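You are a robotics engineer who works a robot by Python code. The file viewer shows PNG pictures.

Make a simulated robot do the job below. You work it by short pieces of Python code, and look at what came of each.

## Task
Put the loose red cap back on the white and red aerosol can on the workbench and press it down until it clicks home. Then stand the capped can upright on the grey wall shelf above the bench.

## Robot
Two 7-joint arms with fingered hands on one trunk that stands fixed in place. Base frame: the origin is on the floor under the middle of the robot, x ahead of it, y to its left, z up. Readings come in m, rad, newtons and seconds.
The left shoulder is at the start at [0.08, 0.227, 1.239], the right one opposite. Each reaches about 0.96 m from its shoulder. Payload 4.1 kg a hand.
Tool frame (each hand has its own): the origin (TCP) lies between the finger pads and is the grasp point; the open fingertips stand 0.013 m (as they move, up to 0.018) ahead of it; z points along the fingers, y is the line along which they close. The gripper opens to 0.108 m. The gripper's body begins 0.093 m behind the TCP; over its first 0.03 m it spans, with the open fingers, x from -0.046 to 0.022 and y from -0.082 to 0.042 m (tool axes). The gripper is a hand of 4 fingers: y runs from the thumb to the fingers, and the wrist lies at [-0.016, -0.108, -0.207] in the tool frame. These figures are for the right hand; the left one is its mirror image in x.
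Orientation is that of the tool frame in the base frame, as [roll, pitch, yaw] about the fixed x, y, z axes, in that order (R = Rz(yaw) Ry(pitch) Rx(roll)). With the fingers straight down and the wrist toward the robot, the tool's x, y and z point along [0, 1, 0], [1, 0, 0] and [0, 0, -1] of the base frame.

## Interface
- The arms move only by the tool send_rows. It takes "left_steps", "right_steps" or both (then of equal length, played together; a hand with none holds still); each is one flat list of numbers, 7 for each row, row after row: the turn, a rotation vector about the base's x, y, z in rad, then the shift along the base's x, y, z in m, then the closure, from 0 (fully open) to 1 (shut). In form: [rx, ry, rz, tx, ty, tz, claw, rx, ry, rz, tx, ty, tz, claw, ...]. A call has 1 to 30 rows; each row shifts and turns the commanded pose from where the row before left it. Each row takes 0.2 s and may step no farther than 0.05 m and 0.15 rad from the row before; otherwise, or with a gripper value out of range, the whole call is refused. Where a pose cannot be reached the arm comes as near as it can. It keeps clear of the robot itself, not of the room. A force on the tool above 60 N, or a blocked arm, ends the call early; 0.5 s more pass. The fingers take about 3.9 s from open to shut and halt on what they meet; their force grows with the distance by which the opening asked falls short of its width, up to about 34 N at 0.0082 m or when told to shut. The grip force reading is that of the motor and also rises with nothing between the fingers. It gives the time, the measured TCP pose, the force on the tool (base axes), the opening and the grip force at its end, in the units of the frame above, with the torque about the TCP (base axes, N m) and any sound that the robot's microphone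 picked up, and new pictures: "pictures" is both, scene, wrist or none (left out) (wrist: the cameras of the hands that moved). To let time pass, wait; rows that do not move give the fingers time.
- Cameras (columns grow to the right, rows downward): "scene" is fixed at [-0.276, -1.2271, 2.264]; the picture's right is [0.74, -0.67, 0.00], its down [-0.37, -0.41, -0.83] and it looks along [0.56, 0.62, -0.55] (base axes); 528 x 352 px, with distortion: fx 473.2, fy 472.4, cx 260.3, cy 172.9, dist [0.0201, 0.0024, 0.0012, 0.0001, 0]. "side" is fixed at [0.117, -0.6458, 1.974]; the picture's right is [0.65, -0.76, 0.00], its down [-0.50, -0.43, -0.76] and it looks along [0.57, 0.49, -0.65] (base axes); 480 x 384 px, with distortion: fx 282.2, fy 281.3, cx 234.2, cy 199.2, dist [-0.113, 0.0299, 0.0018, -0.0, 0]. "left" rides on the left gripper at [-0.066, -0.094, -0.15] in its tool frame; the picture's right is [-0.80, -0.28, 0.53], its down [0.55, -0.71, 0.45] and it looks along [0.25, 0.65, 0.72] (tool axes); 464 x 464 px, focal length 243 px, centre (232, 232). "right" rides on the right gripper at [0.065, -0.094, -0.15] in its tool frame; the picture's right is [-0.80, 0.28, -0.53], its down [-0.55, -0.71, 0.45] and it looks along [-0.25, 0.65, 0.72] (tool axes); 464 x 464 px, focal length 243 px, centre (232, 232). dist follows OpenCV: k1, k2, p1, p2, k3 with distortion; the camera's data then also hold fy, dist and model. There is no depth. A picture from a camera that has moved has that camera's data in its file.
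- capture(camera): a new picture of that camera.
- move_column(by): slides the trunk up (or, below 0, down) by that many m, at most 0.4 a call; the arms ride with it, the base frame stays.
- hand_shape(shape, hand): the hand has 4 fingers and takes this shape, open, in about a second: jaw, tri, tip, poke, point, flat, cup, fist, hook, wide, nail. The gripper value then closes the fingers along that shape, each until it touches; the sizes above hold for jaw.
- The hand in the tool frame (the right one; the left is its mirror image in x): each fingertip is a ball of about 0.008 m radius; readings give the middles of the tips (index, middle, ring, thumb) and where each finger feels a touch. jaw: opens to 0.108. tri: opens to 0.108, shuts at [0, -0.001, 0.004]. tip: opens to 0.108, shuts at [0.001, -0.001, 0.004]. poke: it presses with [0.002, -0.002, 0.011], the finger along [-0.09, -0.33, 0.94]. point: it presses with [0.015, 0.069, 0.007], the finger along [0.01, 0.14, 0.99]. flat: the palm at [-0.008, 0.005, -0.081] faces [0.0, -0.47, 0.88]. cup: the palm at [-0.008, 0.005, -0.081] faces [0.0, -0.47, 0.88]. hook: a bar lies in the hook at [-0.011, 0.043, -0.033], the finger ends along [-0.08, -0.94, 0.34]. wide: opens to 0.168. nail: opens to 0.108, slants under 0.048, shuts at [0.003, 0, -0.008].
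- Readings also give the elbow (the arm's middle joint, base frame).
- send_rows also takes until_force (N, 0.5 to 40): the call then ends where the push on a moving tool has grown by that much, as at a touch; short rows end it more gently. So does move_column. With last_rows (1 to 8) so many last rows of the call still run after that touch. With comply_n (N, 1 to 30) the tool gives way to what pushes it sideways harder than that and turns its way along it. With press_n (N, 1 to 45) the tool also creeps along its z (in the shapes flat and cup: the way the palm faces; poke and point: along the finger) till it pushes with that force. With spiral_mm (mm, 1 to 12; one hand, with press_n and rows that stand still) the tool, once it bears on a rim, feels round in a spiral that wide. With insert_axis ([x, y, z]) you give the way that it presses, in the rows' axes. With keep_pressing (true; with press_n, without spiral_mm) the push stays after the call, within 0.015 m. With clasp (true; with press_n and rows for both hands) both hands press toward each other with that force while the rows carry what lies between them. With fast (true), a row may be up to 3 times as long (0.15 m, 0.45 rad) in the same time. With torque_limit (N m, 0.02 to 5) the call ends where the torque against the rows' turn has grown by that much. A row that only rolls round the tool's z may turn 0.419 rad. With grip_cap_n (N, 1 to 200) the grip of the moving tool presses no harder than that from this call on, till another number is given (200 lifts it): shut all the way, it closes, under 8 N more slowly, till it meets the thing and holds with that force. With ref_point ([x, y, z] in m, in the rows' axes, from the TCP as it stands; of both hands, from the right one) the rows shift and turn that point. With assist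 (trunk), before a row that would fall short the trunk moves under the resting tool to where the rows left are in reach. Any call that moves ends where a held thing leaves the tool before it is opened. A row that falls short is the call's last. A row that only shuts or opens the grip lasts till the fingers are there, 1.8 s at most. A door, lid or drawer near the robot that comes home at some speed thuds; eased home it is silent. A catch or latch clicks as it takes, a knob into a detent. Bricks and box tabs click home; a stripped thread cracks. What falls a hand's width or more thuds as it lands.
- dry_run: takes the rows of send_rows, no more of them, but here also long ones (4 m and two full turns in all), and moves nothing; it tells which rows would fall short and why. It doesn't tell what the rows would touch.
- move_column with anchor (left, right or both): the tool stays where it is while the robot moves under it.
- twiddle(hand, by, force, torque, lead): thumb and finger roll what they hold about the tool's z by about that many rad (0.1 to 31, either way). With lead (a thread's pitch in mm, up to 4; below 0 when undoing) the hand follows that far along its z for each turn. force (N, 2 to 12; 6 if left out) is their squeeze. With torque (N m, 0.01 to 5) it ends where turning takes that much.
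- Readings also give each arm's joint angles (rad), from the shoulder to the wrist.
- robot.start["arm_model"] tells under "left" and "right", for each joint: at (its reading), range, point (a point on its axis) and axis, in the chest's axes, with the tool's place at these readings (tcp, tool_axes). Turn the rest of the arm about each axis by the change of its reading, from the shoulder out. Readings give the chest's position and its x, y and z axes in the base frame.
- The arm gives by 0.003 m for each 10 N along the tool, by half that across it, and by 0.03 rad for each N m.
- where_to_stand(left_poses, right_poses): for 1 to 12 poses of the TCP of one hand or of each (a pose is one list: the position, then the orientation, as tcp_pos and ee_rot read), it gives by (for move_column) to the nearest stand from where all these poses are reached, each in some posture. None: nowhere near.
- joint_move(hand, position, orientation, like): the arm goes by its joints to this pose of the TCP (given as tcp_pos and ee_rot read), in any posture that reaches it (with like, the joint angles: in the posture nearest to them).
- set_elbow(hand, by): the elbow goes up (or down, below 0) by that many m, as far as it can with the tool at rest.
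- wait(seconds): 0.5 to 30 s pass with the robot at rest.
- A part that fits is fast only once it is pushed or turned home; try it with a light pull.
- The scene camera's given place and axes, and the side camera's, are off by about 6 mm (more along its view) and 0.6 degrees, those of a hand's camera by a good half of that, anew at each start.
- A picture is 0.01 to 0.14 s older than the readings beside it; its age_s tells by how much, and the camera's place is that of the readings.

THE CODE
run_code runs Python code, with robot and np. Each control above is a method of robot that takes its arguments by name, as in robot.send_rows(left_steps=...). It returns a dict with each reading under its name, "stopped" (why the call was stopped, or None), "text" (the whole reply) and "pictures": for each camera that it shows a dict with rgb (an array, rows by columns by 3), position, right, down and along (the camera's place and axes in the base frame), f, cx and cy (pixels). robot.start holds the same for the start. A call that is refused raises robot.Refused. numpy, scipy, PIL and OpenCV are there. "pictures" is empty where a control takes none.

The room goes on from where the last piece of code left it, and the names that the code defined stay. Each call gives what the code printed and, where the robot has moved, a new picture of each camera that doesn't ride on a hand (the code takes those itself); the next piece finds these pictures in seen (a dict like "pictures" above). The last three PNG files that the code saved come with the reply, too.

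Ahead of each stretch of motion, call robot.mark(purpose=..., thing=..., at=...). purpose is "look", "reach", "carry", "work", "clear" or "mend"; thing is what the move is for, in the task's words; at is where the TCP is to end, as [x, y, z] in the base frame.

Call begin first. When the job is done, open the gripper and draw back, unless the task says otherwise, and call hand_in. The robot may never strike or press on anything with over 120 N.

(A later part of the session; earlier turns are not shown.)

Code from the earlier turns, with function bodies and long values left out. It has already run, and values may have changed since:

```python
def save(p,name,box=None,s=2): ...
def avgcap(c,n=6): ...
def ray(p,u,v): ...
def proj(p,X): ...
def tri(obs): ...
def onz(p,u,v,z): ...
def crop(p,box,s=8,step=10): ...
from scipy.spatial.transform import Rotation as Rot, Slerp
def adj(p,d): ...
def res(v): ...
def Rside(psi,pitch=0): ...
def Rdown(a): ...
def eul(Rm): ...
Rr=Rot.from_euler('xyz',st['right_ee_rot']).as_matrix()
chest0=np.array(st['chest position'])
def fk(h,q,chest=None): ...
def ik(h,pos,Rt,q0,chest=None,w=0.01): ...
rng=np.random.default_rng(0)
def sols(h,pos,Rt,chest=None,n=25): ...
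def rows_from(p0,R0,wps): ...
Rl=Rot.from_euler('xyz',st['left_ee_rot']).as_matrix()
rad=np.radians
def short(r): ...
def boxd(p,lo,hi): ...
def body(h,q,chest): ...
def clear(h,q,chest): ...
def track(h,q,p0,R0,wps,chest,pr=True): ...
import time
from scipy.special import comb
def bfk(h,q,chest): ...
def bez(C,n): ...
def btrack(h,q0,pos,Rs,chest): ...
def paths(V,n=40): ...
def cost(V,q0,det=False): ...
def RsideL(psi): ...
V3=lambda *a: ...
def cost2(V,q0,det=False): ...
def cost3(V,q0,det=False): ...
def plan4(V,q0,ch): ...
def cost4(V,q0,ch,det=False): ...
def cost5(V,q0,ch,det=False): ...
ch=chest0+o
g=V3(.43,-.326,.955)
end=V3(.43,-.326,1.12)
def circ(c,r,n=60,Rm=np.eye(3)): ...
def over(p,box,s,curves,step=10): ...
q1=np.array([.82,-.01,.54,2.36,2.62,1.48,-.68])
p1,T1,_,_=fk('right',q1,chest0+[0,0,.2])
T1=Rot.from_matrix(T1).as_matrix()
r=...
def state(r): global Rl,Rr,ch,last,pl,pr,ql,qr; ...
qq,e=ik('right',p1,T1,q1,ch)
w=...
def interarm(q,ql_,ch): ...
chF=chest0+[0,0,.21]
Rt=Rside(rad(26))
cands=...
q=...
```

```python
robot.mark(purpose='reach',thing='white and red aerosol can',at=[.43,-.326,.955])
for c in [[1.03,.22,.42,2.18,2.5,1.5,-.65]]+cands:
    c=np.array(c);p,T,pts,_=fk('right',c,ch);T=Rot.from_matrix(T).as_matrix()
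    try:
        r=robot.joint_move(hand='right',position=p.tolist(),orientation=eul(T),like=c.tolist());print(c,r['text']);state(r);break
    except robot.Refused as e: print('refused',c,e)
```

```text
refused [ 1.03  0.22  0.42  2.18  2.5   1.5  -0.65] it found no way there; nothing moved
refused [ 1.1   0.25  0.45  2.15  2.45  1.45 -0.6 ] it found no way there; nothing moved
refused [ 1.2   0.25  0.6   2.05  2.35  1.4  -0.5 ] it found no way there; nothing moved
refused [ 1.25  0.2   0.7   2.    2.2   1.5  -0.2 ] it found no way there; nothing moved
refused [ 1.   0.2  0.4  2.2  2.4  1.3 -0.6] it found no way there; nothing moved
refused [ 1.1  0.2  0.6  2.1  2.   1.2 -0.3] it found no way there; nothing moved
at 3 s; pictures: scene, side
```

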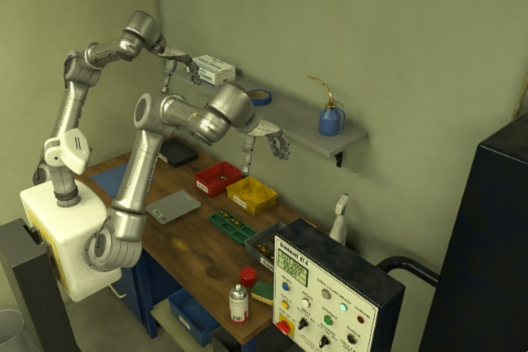

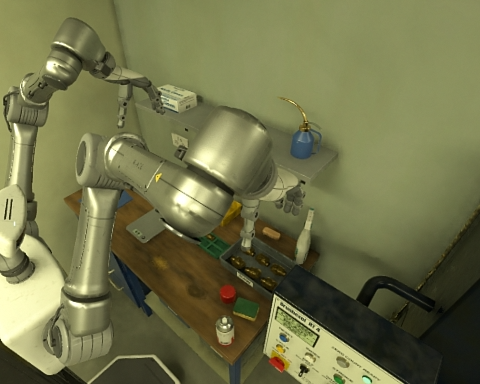

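```python
def btrack2(h,q,pos,Rs,chest):
    Qs=[];PT=[];E=[]
    for k in range(pos.shape[1]):
        for _ in range(2):
            pp,TT,pt,axs=bfk(h,q,chest)
            J=np.concatenate([np.cross(axs,pp[:,None]-pt),axs*.3],2).transpose(0,2,1)
            e=np.c_[pos[:,k]-pp,.3*Rot.from_matrix(Rs[:,k]@TT.transpose(0,2,1)).as_rotvec()]
            q=q+(J.transpose(0,2,1)@np.linalg.solve(J@J.transpose(0,2,1)+1e-4*np.eye(6),e[...,None]))[...,0]
        Qs.append(q);PT.append(pt);E.append(np.linalg.norm(e,axis=1))
    return np.stack(Qs,1),np.stack(PT,1),np.stack(E,1)
def plan4(V,q0,ch):
    N=len(V);n1=16;n2=24
    qs=bez(np.stack([np.tile(q0,(N,1)),V[:,10:17],V[:,:7]],1),n1)
    p,T,_,_=bfk('right',qs.reshape(-1,7),ch);p=p.reshape(N,n1,3);T=Rot.from_matrix(T).as_matrix().reshape(N,n1,3,3)
    Q1,P1,E1=btrack2('right',np.tile(q0,(N,1)),p,T,ch)
    pos=bez(np.stack([p[:,-1],V[:,7:10],np.tile(end,(N,1))],1),n2)
    rv=Rot.from_matrix(Rt@T[:,-1].transpose(0,2,1)).as_rotvec();s=np.clip(np.linspace(0,1,n2)/.85,0,1)
    Rs=Rot.from_rotvec((rv[:,None]*s[None,:,None]).reshape(-1,3)).as_matrix().reshape(N,n2,3,3)@T[:,-1][:,None]
    Q2,P2,E2=btrack2('right',Q1[:,-1],pos,Rs,chF)
    cc=lambda a,b:np.concatenate([a,b],1)
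    return cc(p,pos),cc(T,Rs),cc(Q1,Q2),cc(P1,P2),cc(E1,E2[:,1:])
def cost6(V,q0,ch,det=False):
    d=cost4(V,q0,ch,True);Rs=d[10]
    c=d[0]+.1*d[2]+3*np.maximum(0,-.4-Rs[:,:,0,2].min(1))+15*np.maximum(0,d[9][:,:,3,1].max(1)+.14)
    return (c,)+d[1:] if det else c
ZMIN=1.45;res6=[]
for m0 in ([1.0,.3,.4,2.2,2.0,1.2,-.2],[.9,.3,0,2.2,.3,-1.2,1.9]):
    m0=np.array(m0);mu=np.r_[m0,.65,-.24,1.2,(qr+m0)/2+[0,.2,0,0,0,0,0]];Cv=np.diag(np.r_[[.15]*7,[.04]*3,[.2]*7]**2);t0=time.time()
    for it in range(150):
        V=rng.multivariate_normal(mu,Cv,150);V[0]=mu;c=cost6(V,qr,ch);i=np.argsort(c)[:25];Dv=V[i]-mu;Cv=.8*Cv+.2*Dv.T@Dv/25*1.1;mu=V[i].mean(0)
        if time.time()-t0>27:break
    bv=V[i[0]];d=cost6(bv[None],qr,ch,True);res6.append((bv,d));print(it,np.ravel(d[:7]),bv);print(np.c_[d[8][0],d[7][0],d[9][0,:,3],d[10][0,:,:,2]][::3].round(2))
    oo=chF-ch
    w=[(d[8][0,k]+[.006,0,0]-(oo if k>15 else 0),d[10][0,k],0) for k in list(range(1,16,2))+list(range(16,40,2))+[39]]+[(g-oo,Rt,0),(V3(.45,-.31,1.08)-oo,Rt,0),(V3(.65,-.18,1.3)-oo,Rt,0),(V3(.73,-.1,1.53)-oo,Rt,0),(V3(.92,-.03,1.53)-oo,Rt,0)]
    print(short(robot.dry_run(right_steps=rows_from(pr,Rr,w))))
```

```text
149 [ 2.386   0.9943  4.6443  0.075   0.0353  0.1122 -0.2004] [ 0.5369  0.5055  0.0569  2.4208  2.5807  1.2732 -0.2163  0.4801 -0.282   1.1102  1.3759  0.0208  1.1012  1.4582  2.3252  0.4639  0.9691]
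[[ 0.42 -0.45  1.61  2.55  0.27  1.47  1.75  1.2   1.85  1.58  0.29 -0.15  1.68  0.    0.   -1.  ]
 [ 0.53 -0.58  1.6   2.21  0.18  1.43  1.68  1.52  1.25  1.31  0.39 -0.14  1.58 -0.11 -0.73 -0.68]
 [ 0.58 -0.63  1.61  1.9   0.08  1.39  1.73  1.82  0.79  0.88  0.45 -0.14  1.46 -0.22 -0.97 -0.06]
 [ 0.6  -0.61  1.61  1.53  0.    1.2   1.86  2.25  0.6   0.29  0.47 -0.15  1.32 -0.14 -0.84  0.52]
 [ 0.61 -0.5   1.58  1.08 -0.03  0.83  2.08  2.58  0.67 -0.24  0.42 -0.18  1.15  0.18 -0.46  0.87]
 [ 0.6  -0.34  1.45  0.56 -0.03  0.4   2.39  2.75  0.87 -0.77  0.29 -0.22  1.01  0.67  0.01  0.74]
 [ 0.58 -0.33  1.4   0.16 -0.1   0.31  2.39  2.72  0.55 -0.66  0.16 -0.21  1.04  0.72  0.07  0.69]
 [ 0.55 -0.32  1.32 -0.07 -0.06  0.24  2.39  2.73  0.43 -0.66  0.07 -0.23  1.03  0.78  0.16  0.6 ]
 [ 0.53 -0.31  1.26 -0.24 -0.    0.19  2.38  2.73  0.33 -0.67  0.   -0.24  1.03  0.83  0.24  0.5 ]
 [ 0.5  -0.31  1.21 -0.37  0.06  0.15  2.37  2.71  0.27 -0.69 -0.05 -0.26  1.04  0.87  0.31  0.38]
 [ 0.48 -0.31  1.17 -0.46  0.15  0.12  2.36  2.71  0.26 -0.72 -0.08 -0.29  1.06  0.9   0.37  0.25]
 [ 0.46 -0.31  1.14 -0.53  0.25  0.1   2.38  2.72  0.3  -0.76 -0.11 -0.33  1.08  0.9   0.41  0.12]
 [ 0.44 -0.32  1.12 -0.58  0.36  0.09  2.4   2.75  0.35 -0.8  -0.13 -0.36  1.1   0.9   0.44  0.  ]
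 [ 0.43 -0.33  1.12 -0.62  0.36  0.12  2.4   2.75  0.31 -0.77 -0.14 -0.36  1.11  0.9   0.44  0.  ]]
{'every row is in reach': ''}
149 [ 2.2868  0.9741  5.1514  0.0752  0.03    0.1503 -0.2   ] [ 0.647  -0.0552  0.2621  1.9338  0.7008  0.2767  2.435   0.5727 -0.2614  1.2797  1.4833  0.1644  0.8883  1.2295  2.3496  0.8548  2.2654]
[[ 0.42 -0.45  1.61  2.55  0.27  1.47  1.75  1.2   1.85  1.58  0.29 -0.15  1.68  0.    0.   -1.  ]
 [ 0.54 -0.55  1.63  2.22  0.2   1.35  1.59  1.46  1.36  1.84  0.39 -0.15  1.58 -0.07 -0.5  -0.86]
 [ 0.63 -0.58  1.6   1.88  0.09  1.22  1.53  1.51  0.93  2.04  0.45 -0.14  1.46 -0.25 -0.82 -0.51]
 [ 0.67 -0.56  1.55  1.5  -0.02  1.01  1.57  1.36  0.59  2.25  0.46 -0.14  1.31 -0.38 -0.93 -0.01]
 [ 0.67 -0.49  1.51  1.06 -0.06  0.63  1.69  1.05  0.43  2.46  0.42 -0.16  1.15 -0.38 -0.74  0.56]
 [ 0.62 -0.36  1.47  0.64 -0.04  0.26  1.94  0.74  0.28  2.4   0.32 -0.2   1.03 -0.25 -0.26  0.93]
 [ 0.61 -0.35  1.43  0.36  0.07  0.05  1.9   0.66  0.48  2.42  0.24 -0.26  1.06 -0.14 -0.09  0.99]
 [ 0.6  -0.33  1.39  0.2   0.08  0.02  1.98  0.54  0.34  2.3   0.18 -0.27  1.04  0.06  0.14  0.99]
 [ 0.58 -0.31  1.34  0.05  0.08  0.    2.07  0.42  0.19  2.18  0.12 -0.27  1.03  0.28  0.33  0.9 ]
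 [ 0.55 -0.3   1.29 -0.1   0.06 -0.    2.17  0.27  0.02  2.07  0.06 -0.26  1.03  0.49  0.46  0.74]
 [ 0.53 -0.3   1.25 -0.23  0.03 -0.02  2.26  0.11 -0.14  1.96  0.01 -0.25  1.03  0.68  0.53  0.51]
 [ 0.5  -0.3   1.21 -0.36 -0.02 -0.04  2.33 -0.07 -0.28  1.84 -0.04 -0.23  1.04  0.83  0.51  0.24]
 [ 0.47 -0.31  1.16 -0.47 -0.07 -0.06  2.36 -0.23 -0.35  1.73 -0.07 -0.2   1.05  0.9   0.44  0.  ]
 [ 0.43 -0.33  1.12 -0.59 -0.06 -0.04  2.29 -0.18 -0.16  1.73 -0.12 -0.2   1.07  0.9   0.44  0.  ]]
{'right hand would fall short': "row 23, 24, 25, 26 (row 23: the arm would meet the robot's body; short by 0.046 m and 0.0 rad; another posture of the arm reaches the last pose; with assist the robot looks for a place from which the rows are in reach)"}
at 3 s; pictures: scene, side
```

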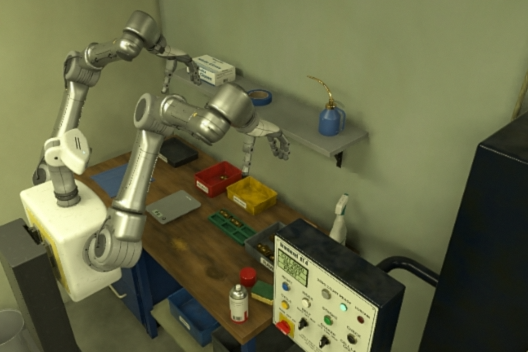

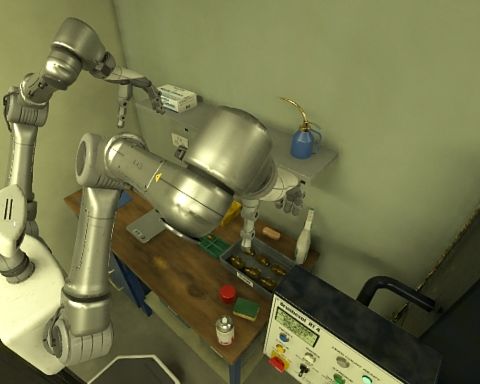

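```python
def resample(pos,Rs,n=None,ds=.04,dr=.135):
    pos=np.array(pos);Rq=Rot.from_matrix(np.array(Rs))
    a=np.linalg.norm(np.diff(pos,axis=0),axis=1)/ds;b=(Rq[1:]*Rq[:-1].inv()).magnitude()/dr
    s=np.r_[0,np.cumsum(np.maximum(np.maximum(a,b),1e-6))]
    n=n or int(np.ceil(s[-1]));t=np.minimum(np.linspace(0,s[-1],n+1)[1:],s[-1])
    return np.stack([np.interp(t,s,pos[:,i]) for i in range(3)],1),Slerp(s,Rq)(t).as_matrix()
bv,d=res6[0]
pos=d[8][0,:16]+(pr-d[8][0,0]);Rs=d[10][0,:16].copy();Rs[0]=Rr
pp,RR=resample(pos,Rs);print(len(pp))
rows=rows_from(pr,Rr,[(p,R,0) for p,R in zip(pp,RR)])
dr_=short(robot.dry_run(right_steps=rows));print(dr_)
if 'every row is in reach' in dr_:
    robot.mark(purpose='reach',thing='white and red aerosol can',at=[.43,-.326,.955])
    r=robot.send_rows(right_steps=rows);print(r['text']);state(r)
    cr,cRr=pp[-1],RR[-1]
```

```text
28
{'every row is in reach': ''}
time: 9.7
left_tcp_pos: [0.4865, 0.0082, 1.6554]
left_ee_rot: [-3.139, -0.002, 1.57]
left_wrist_force: [0.0, -0.2, -1.0]
left_moment: [0.0, -0.01, 0.0]
left_grip_width: 0.1077
left_grasp_force: 0.0
left_shape: jaw
left_fingertips: [[-0.0083, 0.0603, 0.0043], [0.009, 0.0614, 0.0041], [0.028, 0.0617, -0.0004], [0.007, -0.0613, 0.0016]]
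left_joint angles: [2.487, 0.826, -1.236, 1.501, 1.894, -1.826, 1.286]
left_elbow: [0.2863, 0.3046, 1.6812]
right_tcp_pos: [0.6065, -0.3382, 1.4543]
right_ee_rot: [-0.416, -0.627, -2.48]
right_wrist_force: [-0.2, 0.2, -0.3]
right_moment: [0.01, 0.0, -0.02]
right_grip_width: 0.1077
right_grasp_force: 0.0
right_shape: jaw
right_fingertips: [[0.0089, 0.0614, 0.0037], [-0.0096, 0.0622, 0.0039], [-0.0281, 0.0622, 0.0003], [-0.0065, -0.0604, 0.002]]
right_joint angles: [0.525, 0.302, 0.182, 2.421, 2.608, 1.121, -0.41]
right_elbow: [0.3029, -0.3413, 1.0288]
right joints allow a turn about the tool's z of: [0.175, -6.283]
trunk travel left (down, up): [-0.833, 0.107]
chest position: [0.0046, -0.0001, 1.3263]
chest axes: [[1.0, 0.0, -0.0033], [0.0, 1.0, 0.0007], [0.0033, -0.0007, 1.0]]
at 10 s; pictures: scene, side
```

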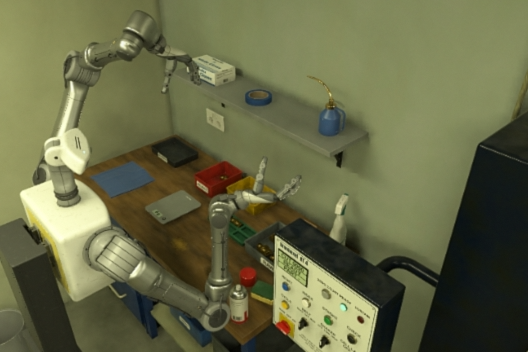

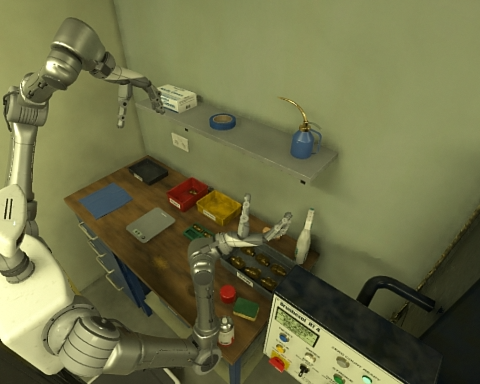

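```python
print(short(robot.dry_run(left_steps=[0,0,0,0,0,-.085,0],right_steps=[0,0,0,0,0,-.085,0])))
track('right',qr,pr,Rr,[(pr-[0,0,.085],Rr,0)],ch)
r=robot.move_column(by=0.085,anchor='both');print(r['text']);state(r)
```

```text
{'every row is in reach': ''}
[ 0.606 -0.338  1.369] [ 0.32  0.23  0.13  2.38  2.46  0.92 -0.25] elb [ 0.23 -0.32  0.98] err 0.0 [0.08  0.171 0.098]
time: 11.7
left_tcp_pos: [0.4892, 0.0092, 1.6549]
left_ee_rot: [-3.139, -0.002, 1.57]
left_wrist_force: [-0.1, -0.2, -0.1]
left_moment: [0.02, 0.01, 0.01]
left_grip_width: 0.1077
left_grasp_force: 0.2
left_shape: jaw
left_fingertips: [[-0.0083, 0.0603, 0.0043], [0.009, 0.0614, 0.0041], [0.028, 0.0617, -0.0004], [0.007, -0.0613, 0.0016]]
left_joint angles: [2.396, 0.908, -1.253, 1.803, 1.876, -1.705, 1.461]
left_elbow: [0.3031, 0.3409, 1.741]
right_tcp_pos: [0.6067, -0.3394, 1.4535]
right_ee_rot: [-0.416, -0.627, -2.48]
right_wrist_force: [0.4, -0.6, 0.6]
right_moment: [0.0, -0.01, 0.0]
right_grip_width: 0.1077
right_grasp_force: 0.2
right_shape: jaw
right_fingertips: [[0.0089, 0.0614, 0.0037], [-0.0096, 0.0622, 0.0039], [-0.0281, 0.0622, 0.0003], [-0.0065, -0.0604, 0.002]]
right_joint angles: [0.323, 0.222, 0.127, 2.396, 2.457, 0.923, -0.253]
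right_elbow: [0.2283, -0.3172, 1.0695]
trunk travel left (down, up): [-0.918, 0.022]
chest position: [0.0062, -0.0013, 1.409]
chest axes: [[1.0, 0.0, -0.0033], [0.0, 1.0, 0.0006], [0.0033, -0.0006, 1.0]]
at 12 s; pictures: scene, side
```

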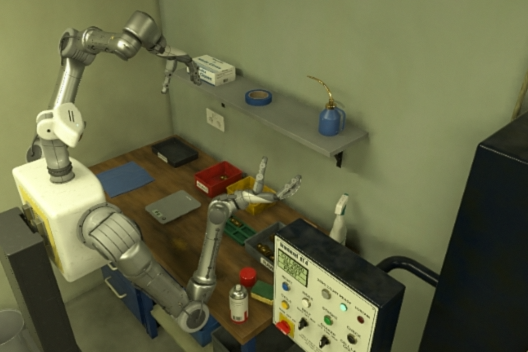

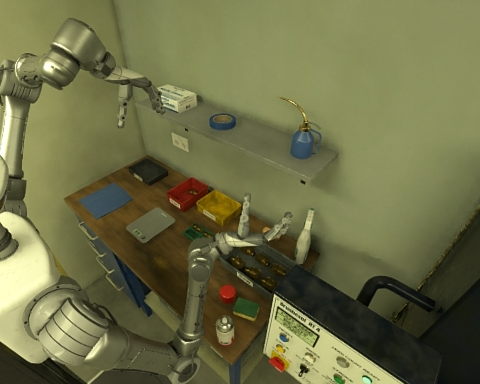

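```python
def slerp(Ra,Rb,t): return Slerp([0,1],Rot.from_matrix([Ra,Rb]))(np.clip(t,0,1)).as_matrix()
Rt=Rside(rad(26));g=V3(.429,-.3265,.955)
a=bez(np.array([pr,[.53,-.29,1.2],[.44,-.322,1.16],[.429,-.3265,1.10]]),30);b=np.linspace(a[-1],g,11)[1:]
posR=np.r_[a,b];RsR=np.r_[slerp(Rr,Rt,np.linspace(0,1,30)/.8),[Rt]*10]
ppR,RRR=resample(posR,RsR,n=24)
hov=V3(.5684,-.2125,.98)-Rdown(rad(-20))[:,0]*.004
posL=bez(np.array([pl,[.54,-.02,1.35],[.567,-.2,1.2],hov]),40);RsL=slerp(Rl,Rdown(rad(-20)),np.linspace(0,1,40)/.85)
ppL,RRL=resample(posL,RsL,n=24)
QR,_,_=btrack2('right',qr[None],ppR[None],RRR[None],ch);QL,_,_=btrack2('left',ql[None],ppL[None],RRL[None],ch)
for k in range(0,24,2):
    cc=min(boxd(p,[.43,-.326,.88],[.43,-.326,1.02])-.032-r_ for p,r_ in body('right',QR[0,k],ch))
    print(ppR[k].round(3),QR[0,k].round(2),clear('right',QR[0,k],ch),round(cc,3),interarm(QR[0,k],QL[0,k],ch),QL[0,k].round(2))
rowsR=rows_from(pr,Rr,[(p,R,0) for p,R in zip(ppR,RRR)]);rowsL=rows_from(pl,Rl,[(p,R,0) for p,R in zip(ppL,RRL)])
print(robot.dry_run(right_steps=rowsR,left_steps=rowsL)['text'])
```

```text
[ 0.6   -0.335  1.431] [ 0.26  0.23  0.11  2.4   2.45  0.89 -0.24] [0.082, 0.178, 0.178] 0.094 0.307 [ 2.35  0.91 -1.27  1.87  1.84 -1.65  1.49]
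[ 0.585 -0.328  1.387] [ 0.13  0.23  0.07  2.43  2.43  0.83 -0.23] [0.077, 0.199, 0.201] 0.106 0.284 [ 2.28  0.91 -1.3   2.    1.77 -1.56  1.57]
[ 0.568 -0.321  1.344] [ 0.01  0.25  0.03  2.44  2.39  0.77 -0.21] [0.077, 0.228, 0.217] 0.109 0.26 [ 2.21  0.88 -1.35  2.09  1.66 -1.48  1.64]
[ 0.549 -0.316  1.301] [-0.11  0.27  0.    2.45  2.36  0.71 -0.2 ] [0.078, 0.263, 0.223] 0.101 0.238 [ 2.13  0.83 -1.4   2.15  1.54 -1.42  1.71]
[ 0.527 -0.313  1.259] [-0.23  0.31 -0.03  2.46  2.34  0.65 -0.2 ] [0.079, 0.302, 0.219] 0.076 0.219 [ 2.06  0.76 -1.46  2.17  1.4  -1.37  1.77]
[ 0.503 -0.312  1.218] [-0.34  0.36 -0.04  2.47  2.33  0.61 -0.22] [0.077, 0.343, 0.206] 0.065 0.198 [ 1.98  0.67 -1.53  2.15  1.27 -1.33  1.82]
[ 0.477 -0.314  1.181] [-0.45  0.45 -0.06  2.48  2.34  0.59 -0.26] [0.073, 0.383, 0.194] 0.057 0.177 [ 1.91  0.57 -1.59  2.11  1.14 -1.29  1.86]
[ 0.455 -0.319  1.151] [-0.52  0.56 -0.07  2.49  2.38  0.6  -0.32] [0.067, 0.415, 0.193] 0.055 0.16 [ 1.84  0.48 -1.65  2.04  1.02 -1.25  1.88]
[ 0.435 -0.324  1.119] [-0.59  0.59 -0.08  2.46  2.35  0.56 -0.33] [0.061, 0.448, 0.185] 0.038 0.15 [ 1.76  0.38 -1.71  1.94  0.92 -1.21  1.88]
[ 0.429 -0.326  1.073] [-0.62  0.46 -0.08  2.35  2.17  0.41 -0.23] [0.058, 0.483, 0.141] 0.005 0.14 [ 1.69  0.28 -1.77  1.83  0.83 -1.15  1.88]
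[ 0.429 -0.326  1.026] [-0.62  0.29 -0.04  2.23  1.95  0.23 -0.11] [0.058, 0.515, 0.095] -0.008 0.128 [ 1.6   0.2  -1.83  1.7   0.75 -1.09  1.87]
[ 0.429 -0.326  0.979] [-0.58 -0.07  0.21  2.09  1.81 -0.19 -0.15] [0.058, 0.545, 0.055] -0.007 0.116 [ 1.51  0.11 -1.89  1.57  0.67 -1.04  1.88]
every row is in reach
left fingertips at the last pose, as now bent (base frame): [[0.618, -0.245, 0.977], [0.625, -0.227, 0.977], [0.632, -0.211, 0.981], [0.509, -0.188, 0.979]]
right fingertips at the last pose, as now bent (base frame): [[0.459, -0.379, 0.964], [0.46, -0.38, 0.945], [0.456, -0.381, 0.927], [0.404, -0.27, 0.948]]
at 12 s; pictures: scene, side
```

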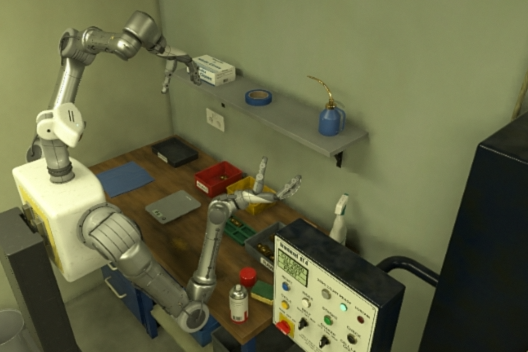

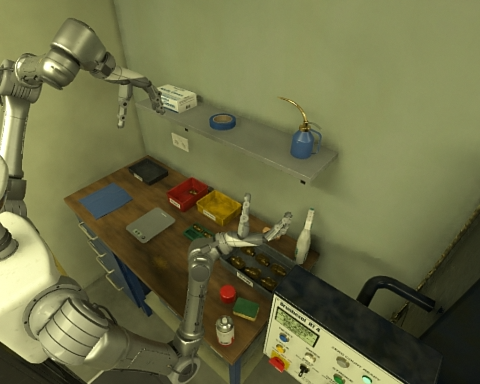

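```python
def ease(n): 
    t=np.linspace(0,1,n+1)[1:];return .5*t+.5*(1-np.cos(np.pi*t))/2
def bezat(C,t):
    C=np.array(C,float);k=len(C)-1;t=np.array(t)[:,None];return (comb(k,np.arange(k+1))*t**np.arange(k+1)*(1-t)**(k-np.arange(k+1)))@C
t=ease(22)
ppR=bezat([pr,[.53,-.29,1.22],[.44,-.322,1.17],[.429,-.3265,1.10]],t);RRR=slerp(Rr,Rt,t/.85)
ppL=bezat([pl,[.53,0,1.42],[.567,-.16,1.27],[.567,-.20,1.12]],t);RRL=slerp(Rl,Rdown(rad(-20)),t)
QR,_,_=btrack2('right',qr[None],ppR[None],RRR[None],ch);QL,_,_=btrack2('left',ql[None],ppL[None],RRL[None],ch)
print(min(interarm(a,b,ch) for a,b in zip(QR[0],QL[0])))
rowsR=rows_from(pr,Rr,[(p,R,0) for p,R in zip(ppR,RRR)]);rowsL=rows_from(pl,Rl,[(p,R,0) for p,R in zip(ppL,RRL)])
dr_=short(robot.dry_run(right_steps=rowsR,left_steps=rowsL));print(dr_)
if 'every row is in reach' in dr_:
    robot.mark(purpose='reach',thing='white and red aerosol can (right hand) and loose red cap (left hand)',at=[.429,-.3265,.955])
    r=robot.send_rows(right_steps=rowsR,left_steps=rowsL);print(r['text']);state(r)
    cr,cRr,cl,cRl=ppR[-1],RRR[-1],ppL[-1],RRL[-1]
    L1=avgcap('left',4);R1=avgcap('right',4);save(L1,'left.png');save(R1,'right.png')
```

```text
0.123
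{'every row is in reach': ''}
time: 17.1
left_tcp_pos: [0.5636, -0.1997, 1.122]
left_ee_rot: [3.139, 0.002, 1.224]
left_wrist_force: [-0.3, 1.1, 0.4]
left_moment: [-0.01, 0.02, 0.01]
left_grip_width: 0.1077
left_grasp_force: 0.0
left_shape: jaw
left_fingertips: [[-0.0083, 0.0603, 0.0043], [0.0098, 0.0619, 0.0039], [0.028, 0.0617, -0.0004], [0.007, -0.0613, 0.0016]]
left_joint angles: [1.672, 0.251, -1.763, 1.785, 0.817, -1.133, 1.843]
left_elbow: [0.4727, 0.1771, 1.4524]
right_tcp_pos: [0.4293, -0.3251, 1.0998]
right_ee_rot: [-0.935, -1.569, -1.754]
right_wrist_force: [0.1, 0.3, -0.5]
right_moment: [0.0, 0.01, 0.01]
right_grip_width: 0.1077
right_grasp_force: 0.0
right_shape: jaw
right_fingertips: [[0.0089, 0.0614, 0.0037], [-0.0096, 0.0622, 0.0039], [-0.0281, 0.0622, 0.0003], [-0.0065, -0.0604, 0.002]]
right_joint angles: [-0.616, 0.524, -0.086, 2.421, 2.248, 0.49, -0.281]
right_elbow: [-0.1329, -0.4125, 1.1322]
left joints allow a turn about the tool's z of: [1.047, -1.396]
right joints allow a turn about the tool's z of: [0.524, -0.175]
trunk travel left (down, up): [-0.918, 0.022]
chest position: [0.0039, -0.0025, 1.4127]
chest axes: [[1.0, 0.0, -0.0025], [0.0, 1.0, 0.0017], [0.0025, -0.0017, 1.0]]
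at 17 s; pictures: scene, side, left.png, right.png
```

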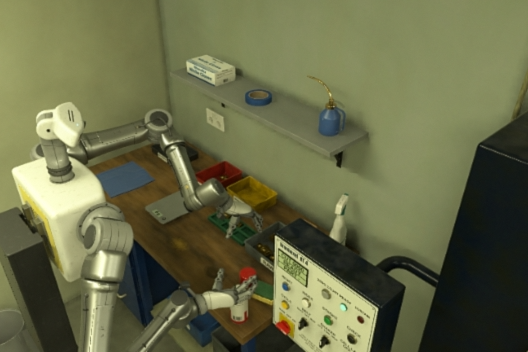

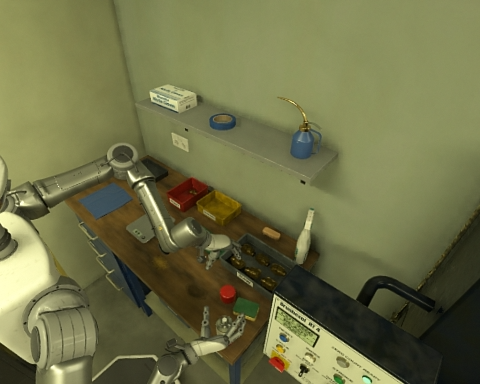

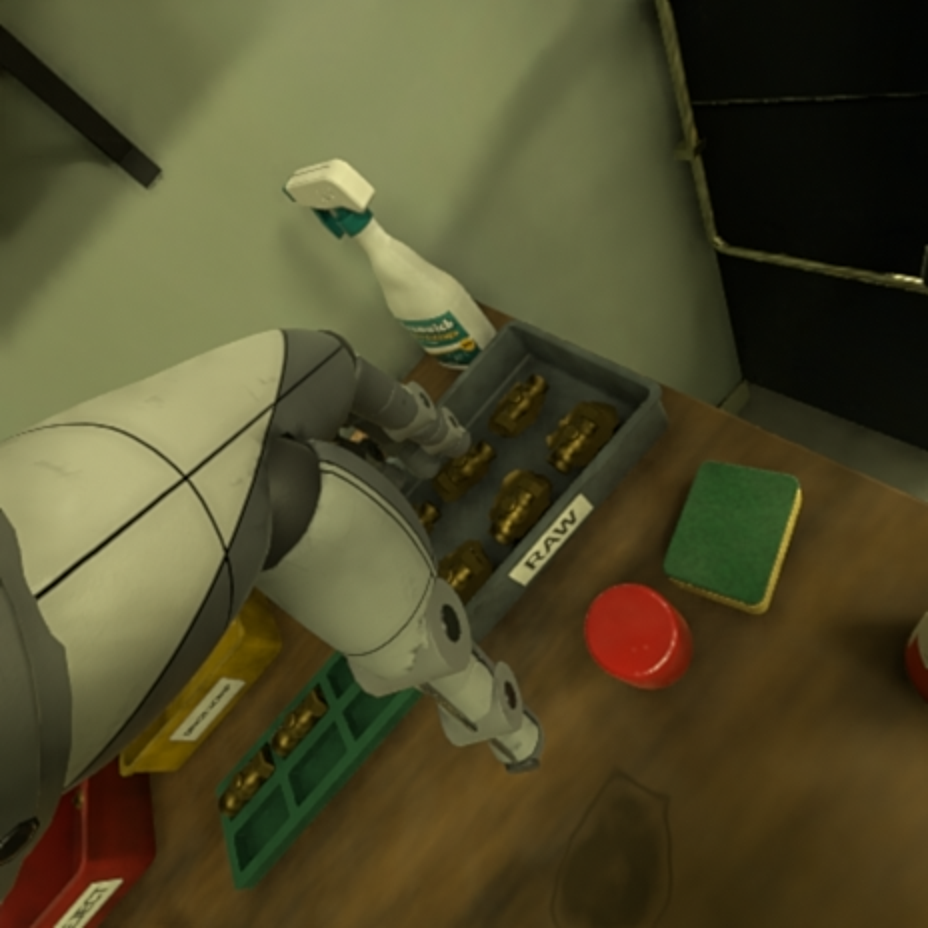

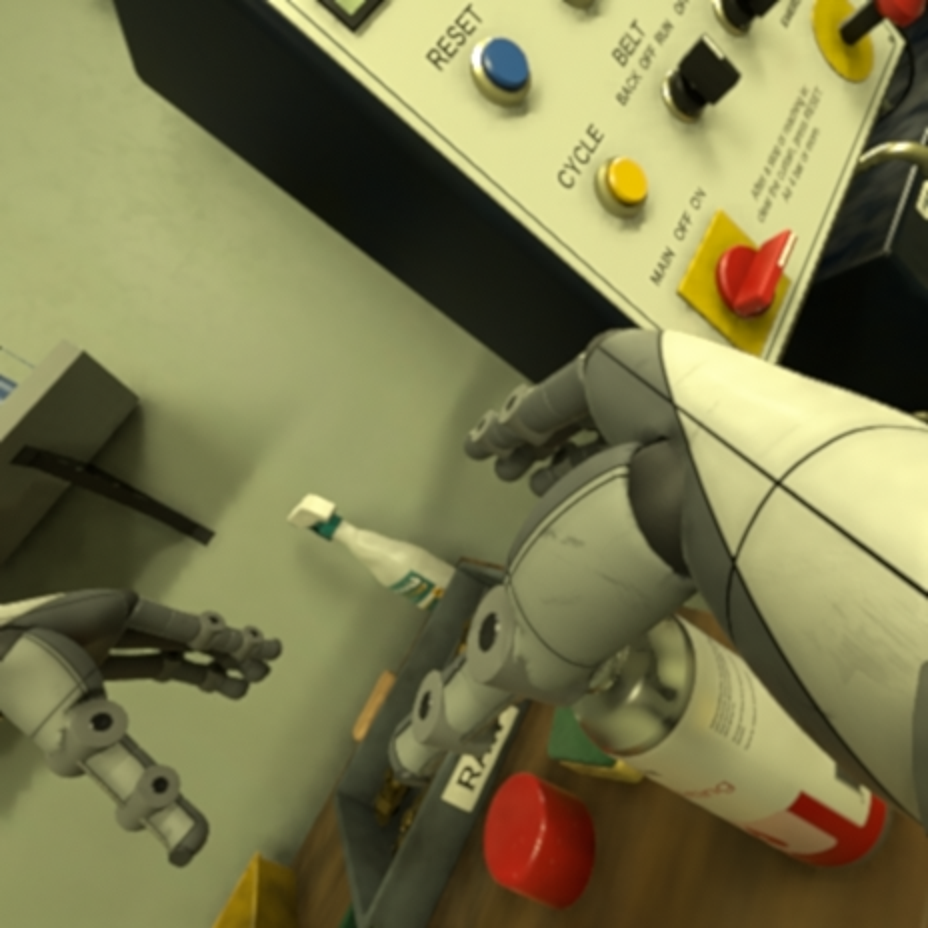

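```python
r1=last
def tips(r,h):
    return np.array(r[h+'_tcp_pos'])+np.array(r[h+'_fingertips'])@Rot.from_euler('xyz',r[h+'_ee_rot']).as_matrix().T
def ball(p,c,r=.008):
    d=c-p['position'];d/=np.linalg.norm(d);a=np.cross(d,[.3,.2,1]);a/=np.linalg.norm(a);return circ(c,r,24,np.c_[a,np.cross(d,a),d])
cv=[circ([.4302,-.3259,.881],.031),circ([.4302,-.3259,1.01],.031),circ([.5684,-.2125,.881],.0315),circ([.5684,-.2125,.926],.0315)]
over(R1,(225,280,464,464),5,cv).save('a.png')
over(L1,(200,180,464,400),4,cv+[ball(L1,c) for c in tips(r1,'left')]).save('b.png')
over(R1,(60,190,300,440),4,[ball(R1,c) for c in np.r_[tips(r1,'left'),tips(r1,'right')]]).save('c.png')
```

```text
at 17 s; pictures: a.png, b.png, c.png
```

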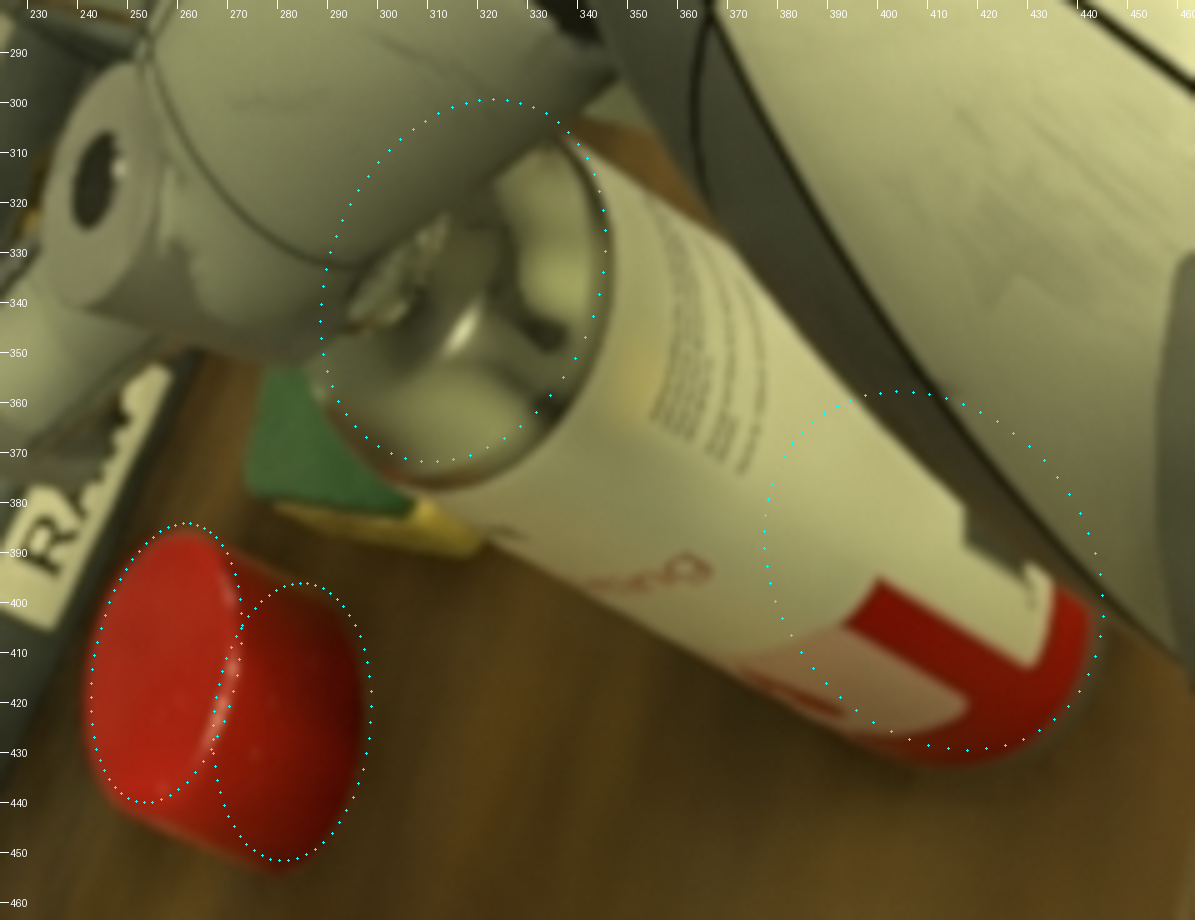

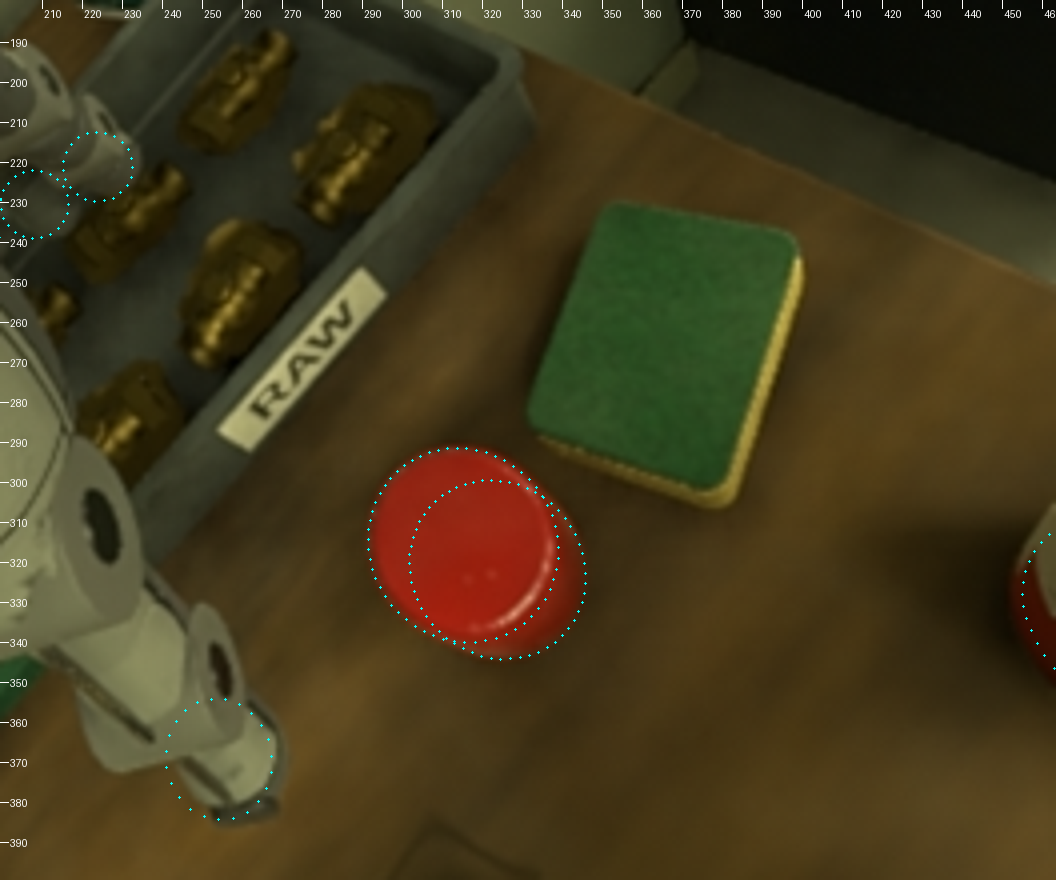

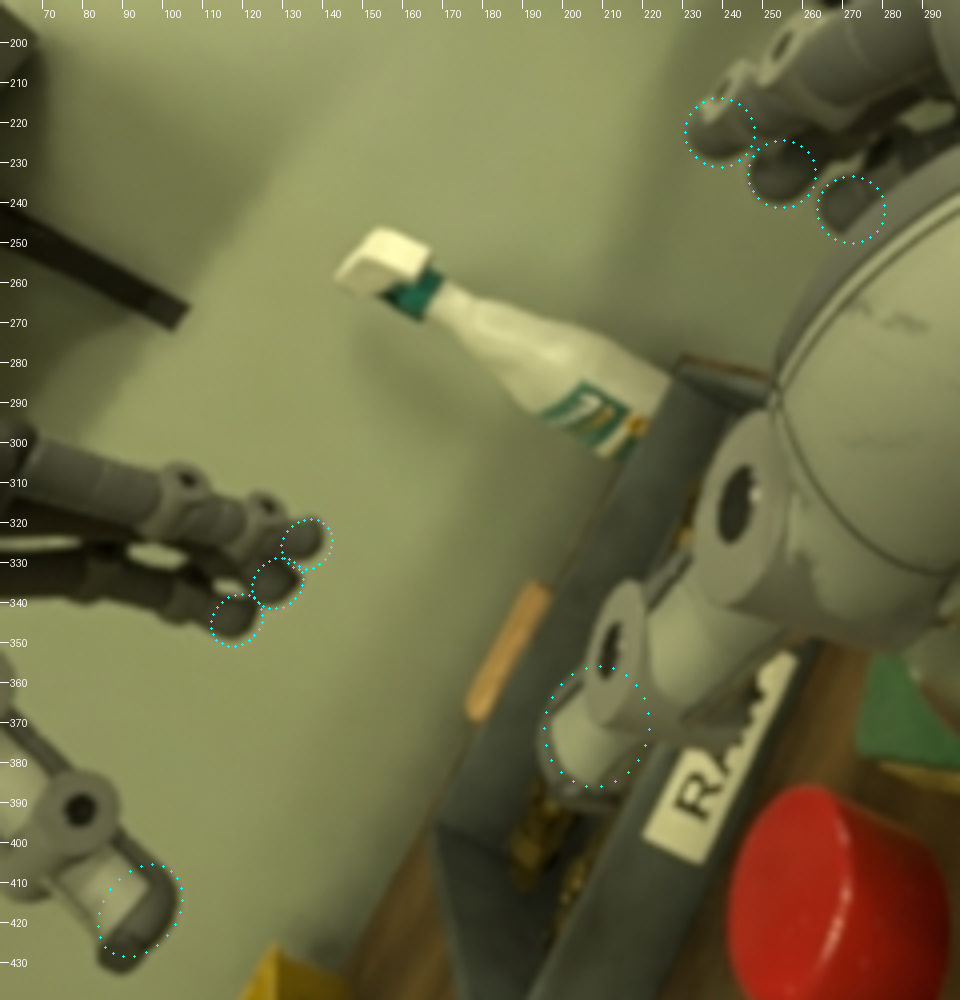

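```python
can=V3(.4302,-.324,0);cap=V3(.5684,-.2122,0)
gR=can+[0,0,.955]-.002*Rt[:,2];RL=Rdown(rad(-20));gL=cap+[0,0,.914]-.004*RL[:,0]
t=ease(11)
ppR=bezat([pr,np.r_[gR[:2],1.06],np.r_[gR[:2],1.0],gR],t);RRR=slerp(Rr,Rt,t*2)
ppL=bezat([pl,np.r_[gL[:2],1.04],np.r_[gL[:2],.97],gL],t);RRL=slerp(Rl,RL,t*2)
rowsR=rows_from(pr,Rr,[(p,R,0) for p,R in zip(ppR,RRR)]);rowsL=rows_from(pl,Rl,[(p,R,.15*tt) for p,R,tt in zip(ppL,RRL,t)])
dr_=short(robot.dry_run(right_steps=rowsR,left_steps=rowsL));print(dr_)
if 'every row is in reach' in dr_:
    robot.mark(purpose='reach',thing='white and red aerosol can (right hand) and loose red cap (left hand)',at=gR.tolist())
    r=robot.send_rows(right_steps=rowsR,left_steps=rowsL);print(r['text']);state(r);r2=r
    L2=avgcap('left',4);R2=avgcap('right',4)
    cv=[circ(can+[0,0,.881],.0315),circ(can+[0,0,1.01],.0315),circ(can+[0,0,1.047],.007,20),circ(cap+[0,0,.881],.0315),circ(cap+[0,0,.926],.0315)]
    over(L2,(120,140,360,420),4,cv).save('a.png');over(R2,(60,120,340,420),4,cv).save('b.png')
```

```text
{'every row is in reach': ''}
time: 19.8
left_tcp_pos: [0.5674, -0.2165, 0.9133]
left_ee_rot: [-3.14, -0.003, 1.222]
left_wrist_force: [-0.1, -1.0, -0.1]
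left_moment: [0.02, -0.03, 0.0]
left_grip_width: 0.0899
left_grasp_force: 0.0
left_shape: jaw
left_fingertips: [[-0.008, 0.053, 0.0038], [0.01, 0.054, 0.0038], [0.0266, 0.054, 0.0], [0.0064, -0.0529, 0.0021]]
left_joint angles: [1.339, 0.005, -1.979, 1.328, 0.555, -0.939, 1.892]
left_elbow: [0.4384, 0.1291, 1.2958]
right_tcp_pos: [0.4283, -0.3239, 0.9549]
right_ee_rot: [0.038, -1.57, -2.727]
right_wrist_force: [-0.6, 0.4, 0.8]
right_moment: [0.04, 0.05, 0.01]
right_grip_width: 0.1077
right_grasp_force: 0.0
right_shape: jaw
right_fingertips: [[0.0089, 0.0614, 0.0037], [-0.0096, 0.0622, 0.0039], [-0.0281, 0.0622, 0.0003], [-0.0065, -0.0604, 0.002]]
right_joint angles: [-0.56, 0.291, -0.22, 1.993, 1.283, 0.391, 0.494]
right_elbow: [-0.1199, -0.3293, 1.0879]
left joints allow a turn about the tool's z of: [1.571, -0.873]
right joints allow a turn about the tool's z of: [0.0, -4.538]
trunk travel left (down, up): [-0.918, 0.022]
chest position: [0.0039, -0.0026, 1.4123]
chest axes: [[1.0, 0.0, -0.0025], [0.0, 1.0, 0.0018], [0.0025, -0.0018, 1.0]]
at 20 s; pictures: scene, side, a.png, b.png
```

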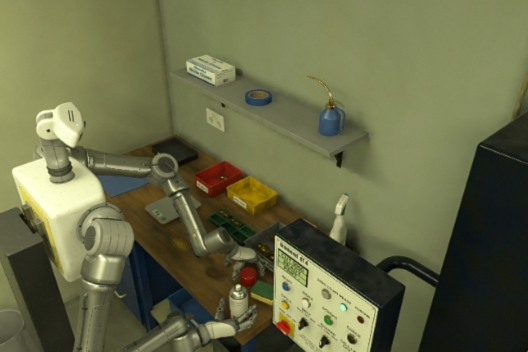

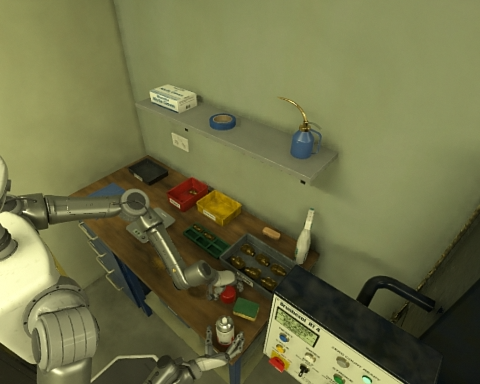

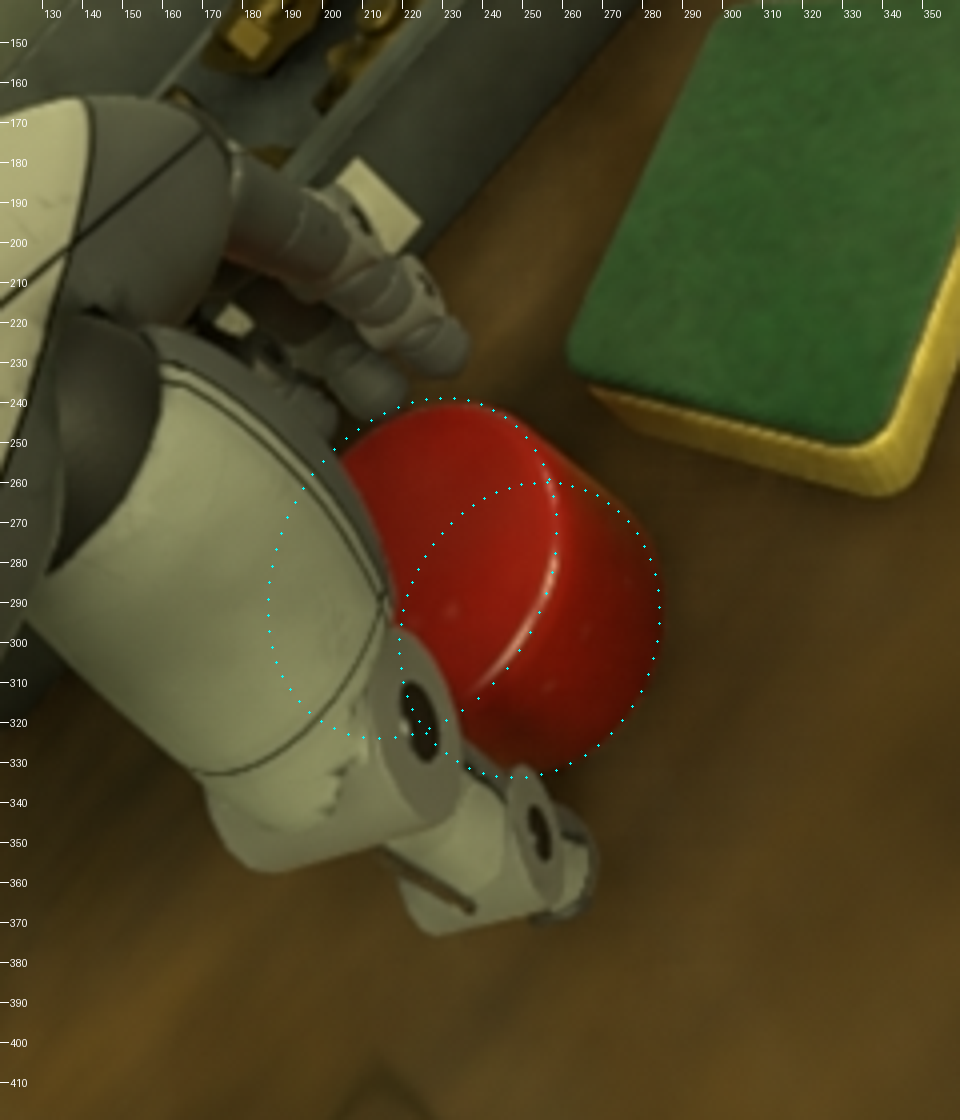

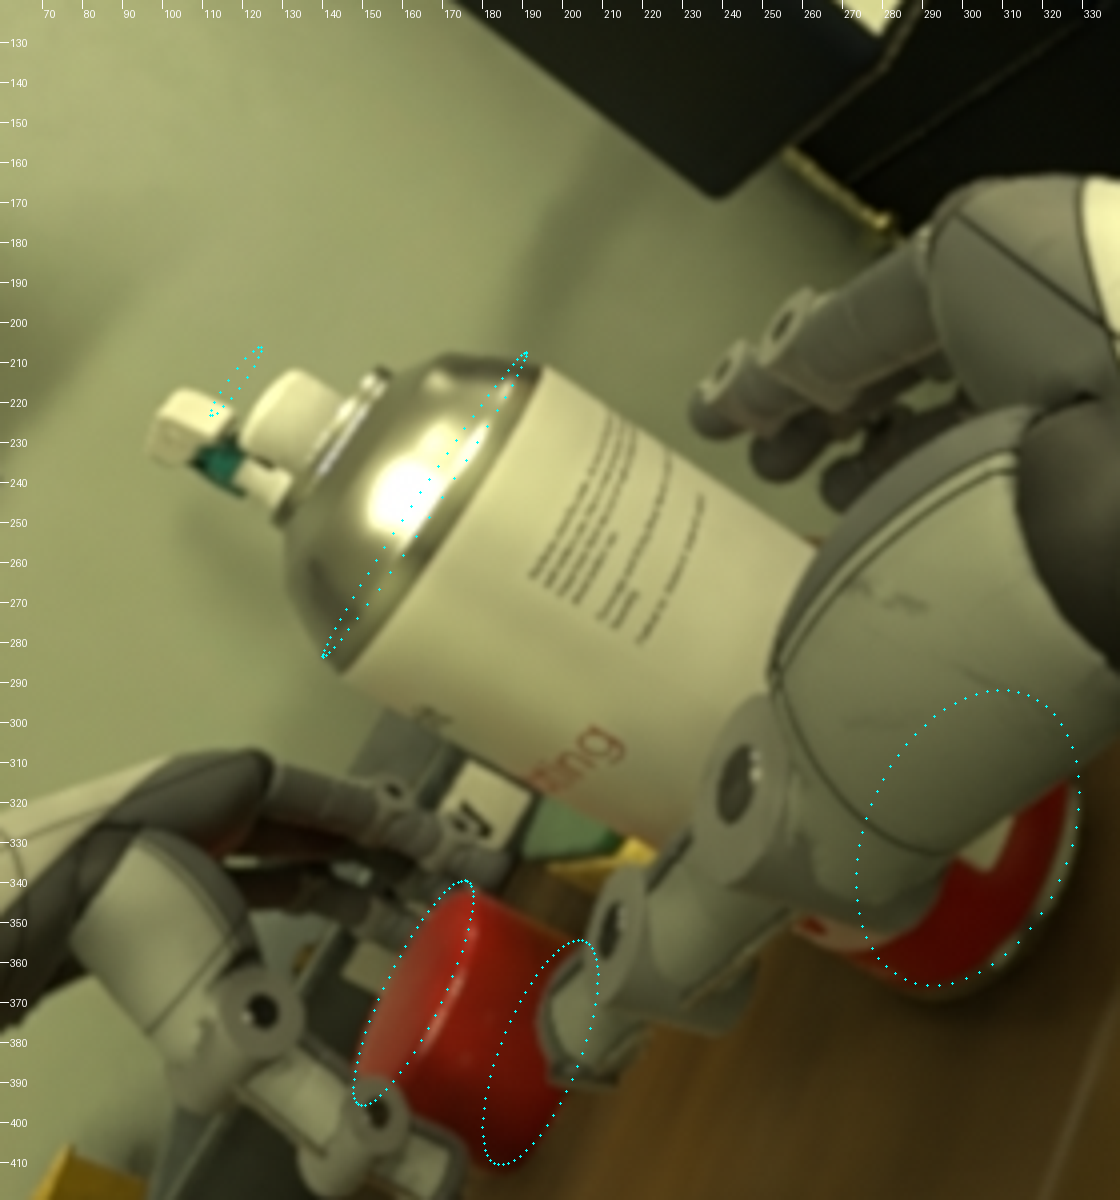

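```python
robot.mark(purpose='reach',thing='white and red aerosol can (right hand) and loose red cap (left hand)',at=gR.tolist())
r=robot.send_rows(right_steps=[0,0,0,0,0,0,1.0],left_steps=[0,0,0,0,0,0,1.0],grip_cap_n=25);print(r['text']);state(r);r3=r
L3=avgcap('left',4);R3=avgcap('right',4)
can=V3(.4302,-.3235,0)
cv=[circ(can+[0,0,.881],.032),circ(can+[0,0,1.006],.032),circ(can+[0,0,1.041],.007,20),circ(cap+[0,0,.881],.0315),circ(cap+[0,0,.926],.0315)]
over(L3,(120,140,360,420),4,cv).save('a.png');over(R3,(60,120,340,420),4,cv).save('b.png')
```

```text
time: 22.1
left_tcp_pos: [0.5675, -0.2164, 0.9132]
left_ee_rot: [-3.139, -0.001, 1.223]
left_wrist_force: [0.3, 0.7, 0.5]
left_mean force: [0.03, -0.11, 0.03]
left_moment: [-0.01, 0.01, 0.03]
left_grip_width: 0.0532
left_grasp_force: 25.1
left_shape: jaw
left_fingertips: [[-0.0098, 0.035, 0.0042], [0.0098, 0.0394, 0.0034], [0.0286, 0.0333, -0.0001], [0.0026, -0.0368, 0.0029]]
left_touch: [[-0.0074, 0.0313, 0.004], [0.0086, 0.0343, 0.0042], [0.0252, 0.0287, -0.0001], [0.0039, -0.0312, 0.0027]]
left_joint angles: [1.339, 0.005, -1.979, 1.326, 0.555, -0.937, 1.89]
left_elbow: [0.4362, 0.1318, 1.2933]
right_tcp_pos: [0.4281, -0.3235, 0.9548]
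right_ee_rot: [-1.853, -1.569, -0.836]
right_wrist_force: [1.0, 0.7, -0.5]
right_mean force: [-0.09, 0.1, 0.08]
right_moment: [0.02, 0.01, 0.0]
right_grip_width: 0.0575
right_grasp_force: 25.0
right_shape: jaw
right_fingertips: [[0.009, 0.0382, 0.0041], [-0.0088, 0.0378, 0.0037], [-0.0264, 0.0379, -0.0001], [-0.0038, -0.0379, 0.0032]]
right_touch: [[0.0091, 0.0332, 0.0041], [-0.0093, 0.0329, 0.0041], [-0.0266, 0.033, 0.002], [-0.0042, -0.0317, 0.0035]]
right_joint angles: [-0.56, 0.29, -0.218, 1.993, 1.285, 0.387, 0.49]
right_elbow: [-0.1199, -0.3293, 1.0879]
left joints allow a turn about the tool's z of: [1.571, -0.873]
right joints allow a turn about the tool's z of: [0.0, -4.538]
trunk travel left (down, up): [-0.918, 0.022]
chest position: [0.0037, -0.0022, 1.4123]
chest axes: [[1.0, 0.0, -0.0023], [0.0, 1.0, 0.0015], [0.0023, -0.0015, 1.0]]
at 22 s; pictures: scene, side, a.png, b.png
```

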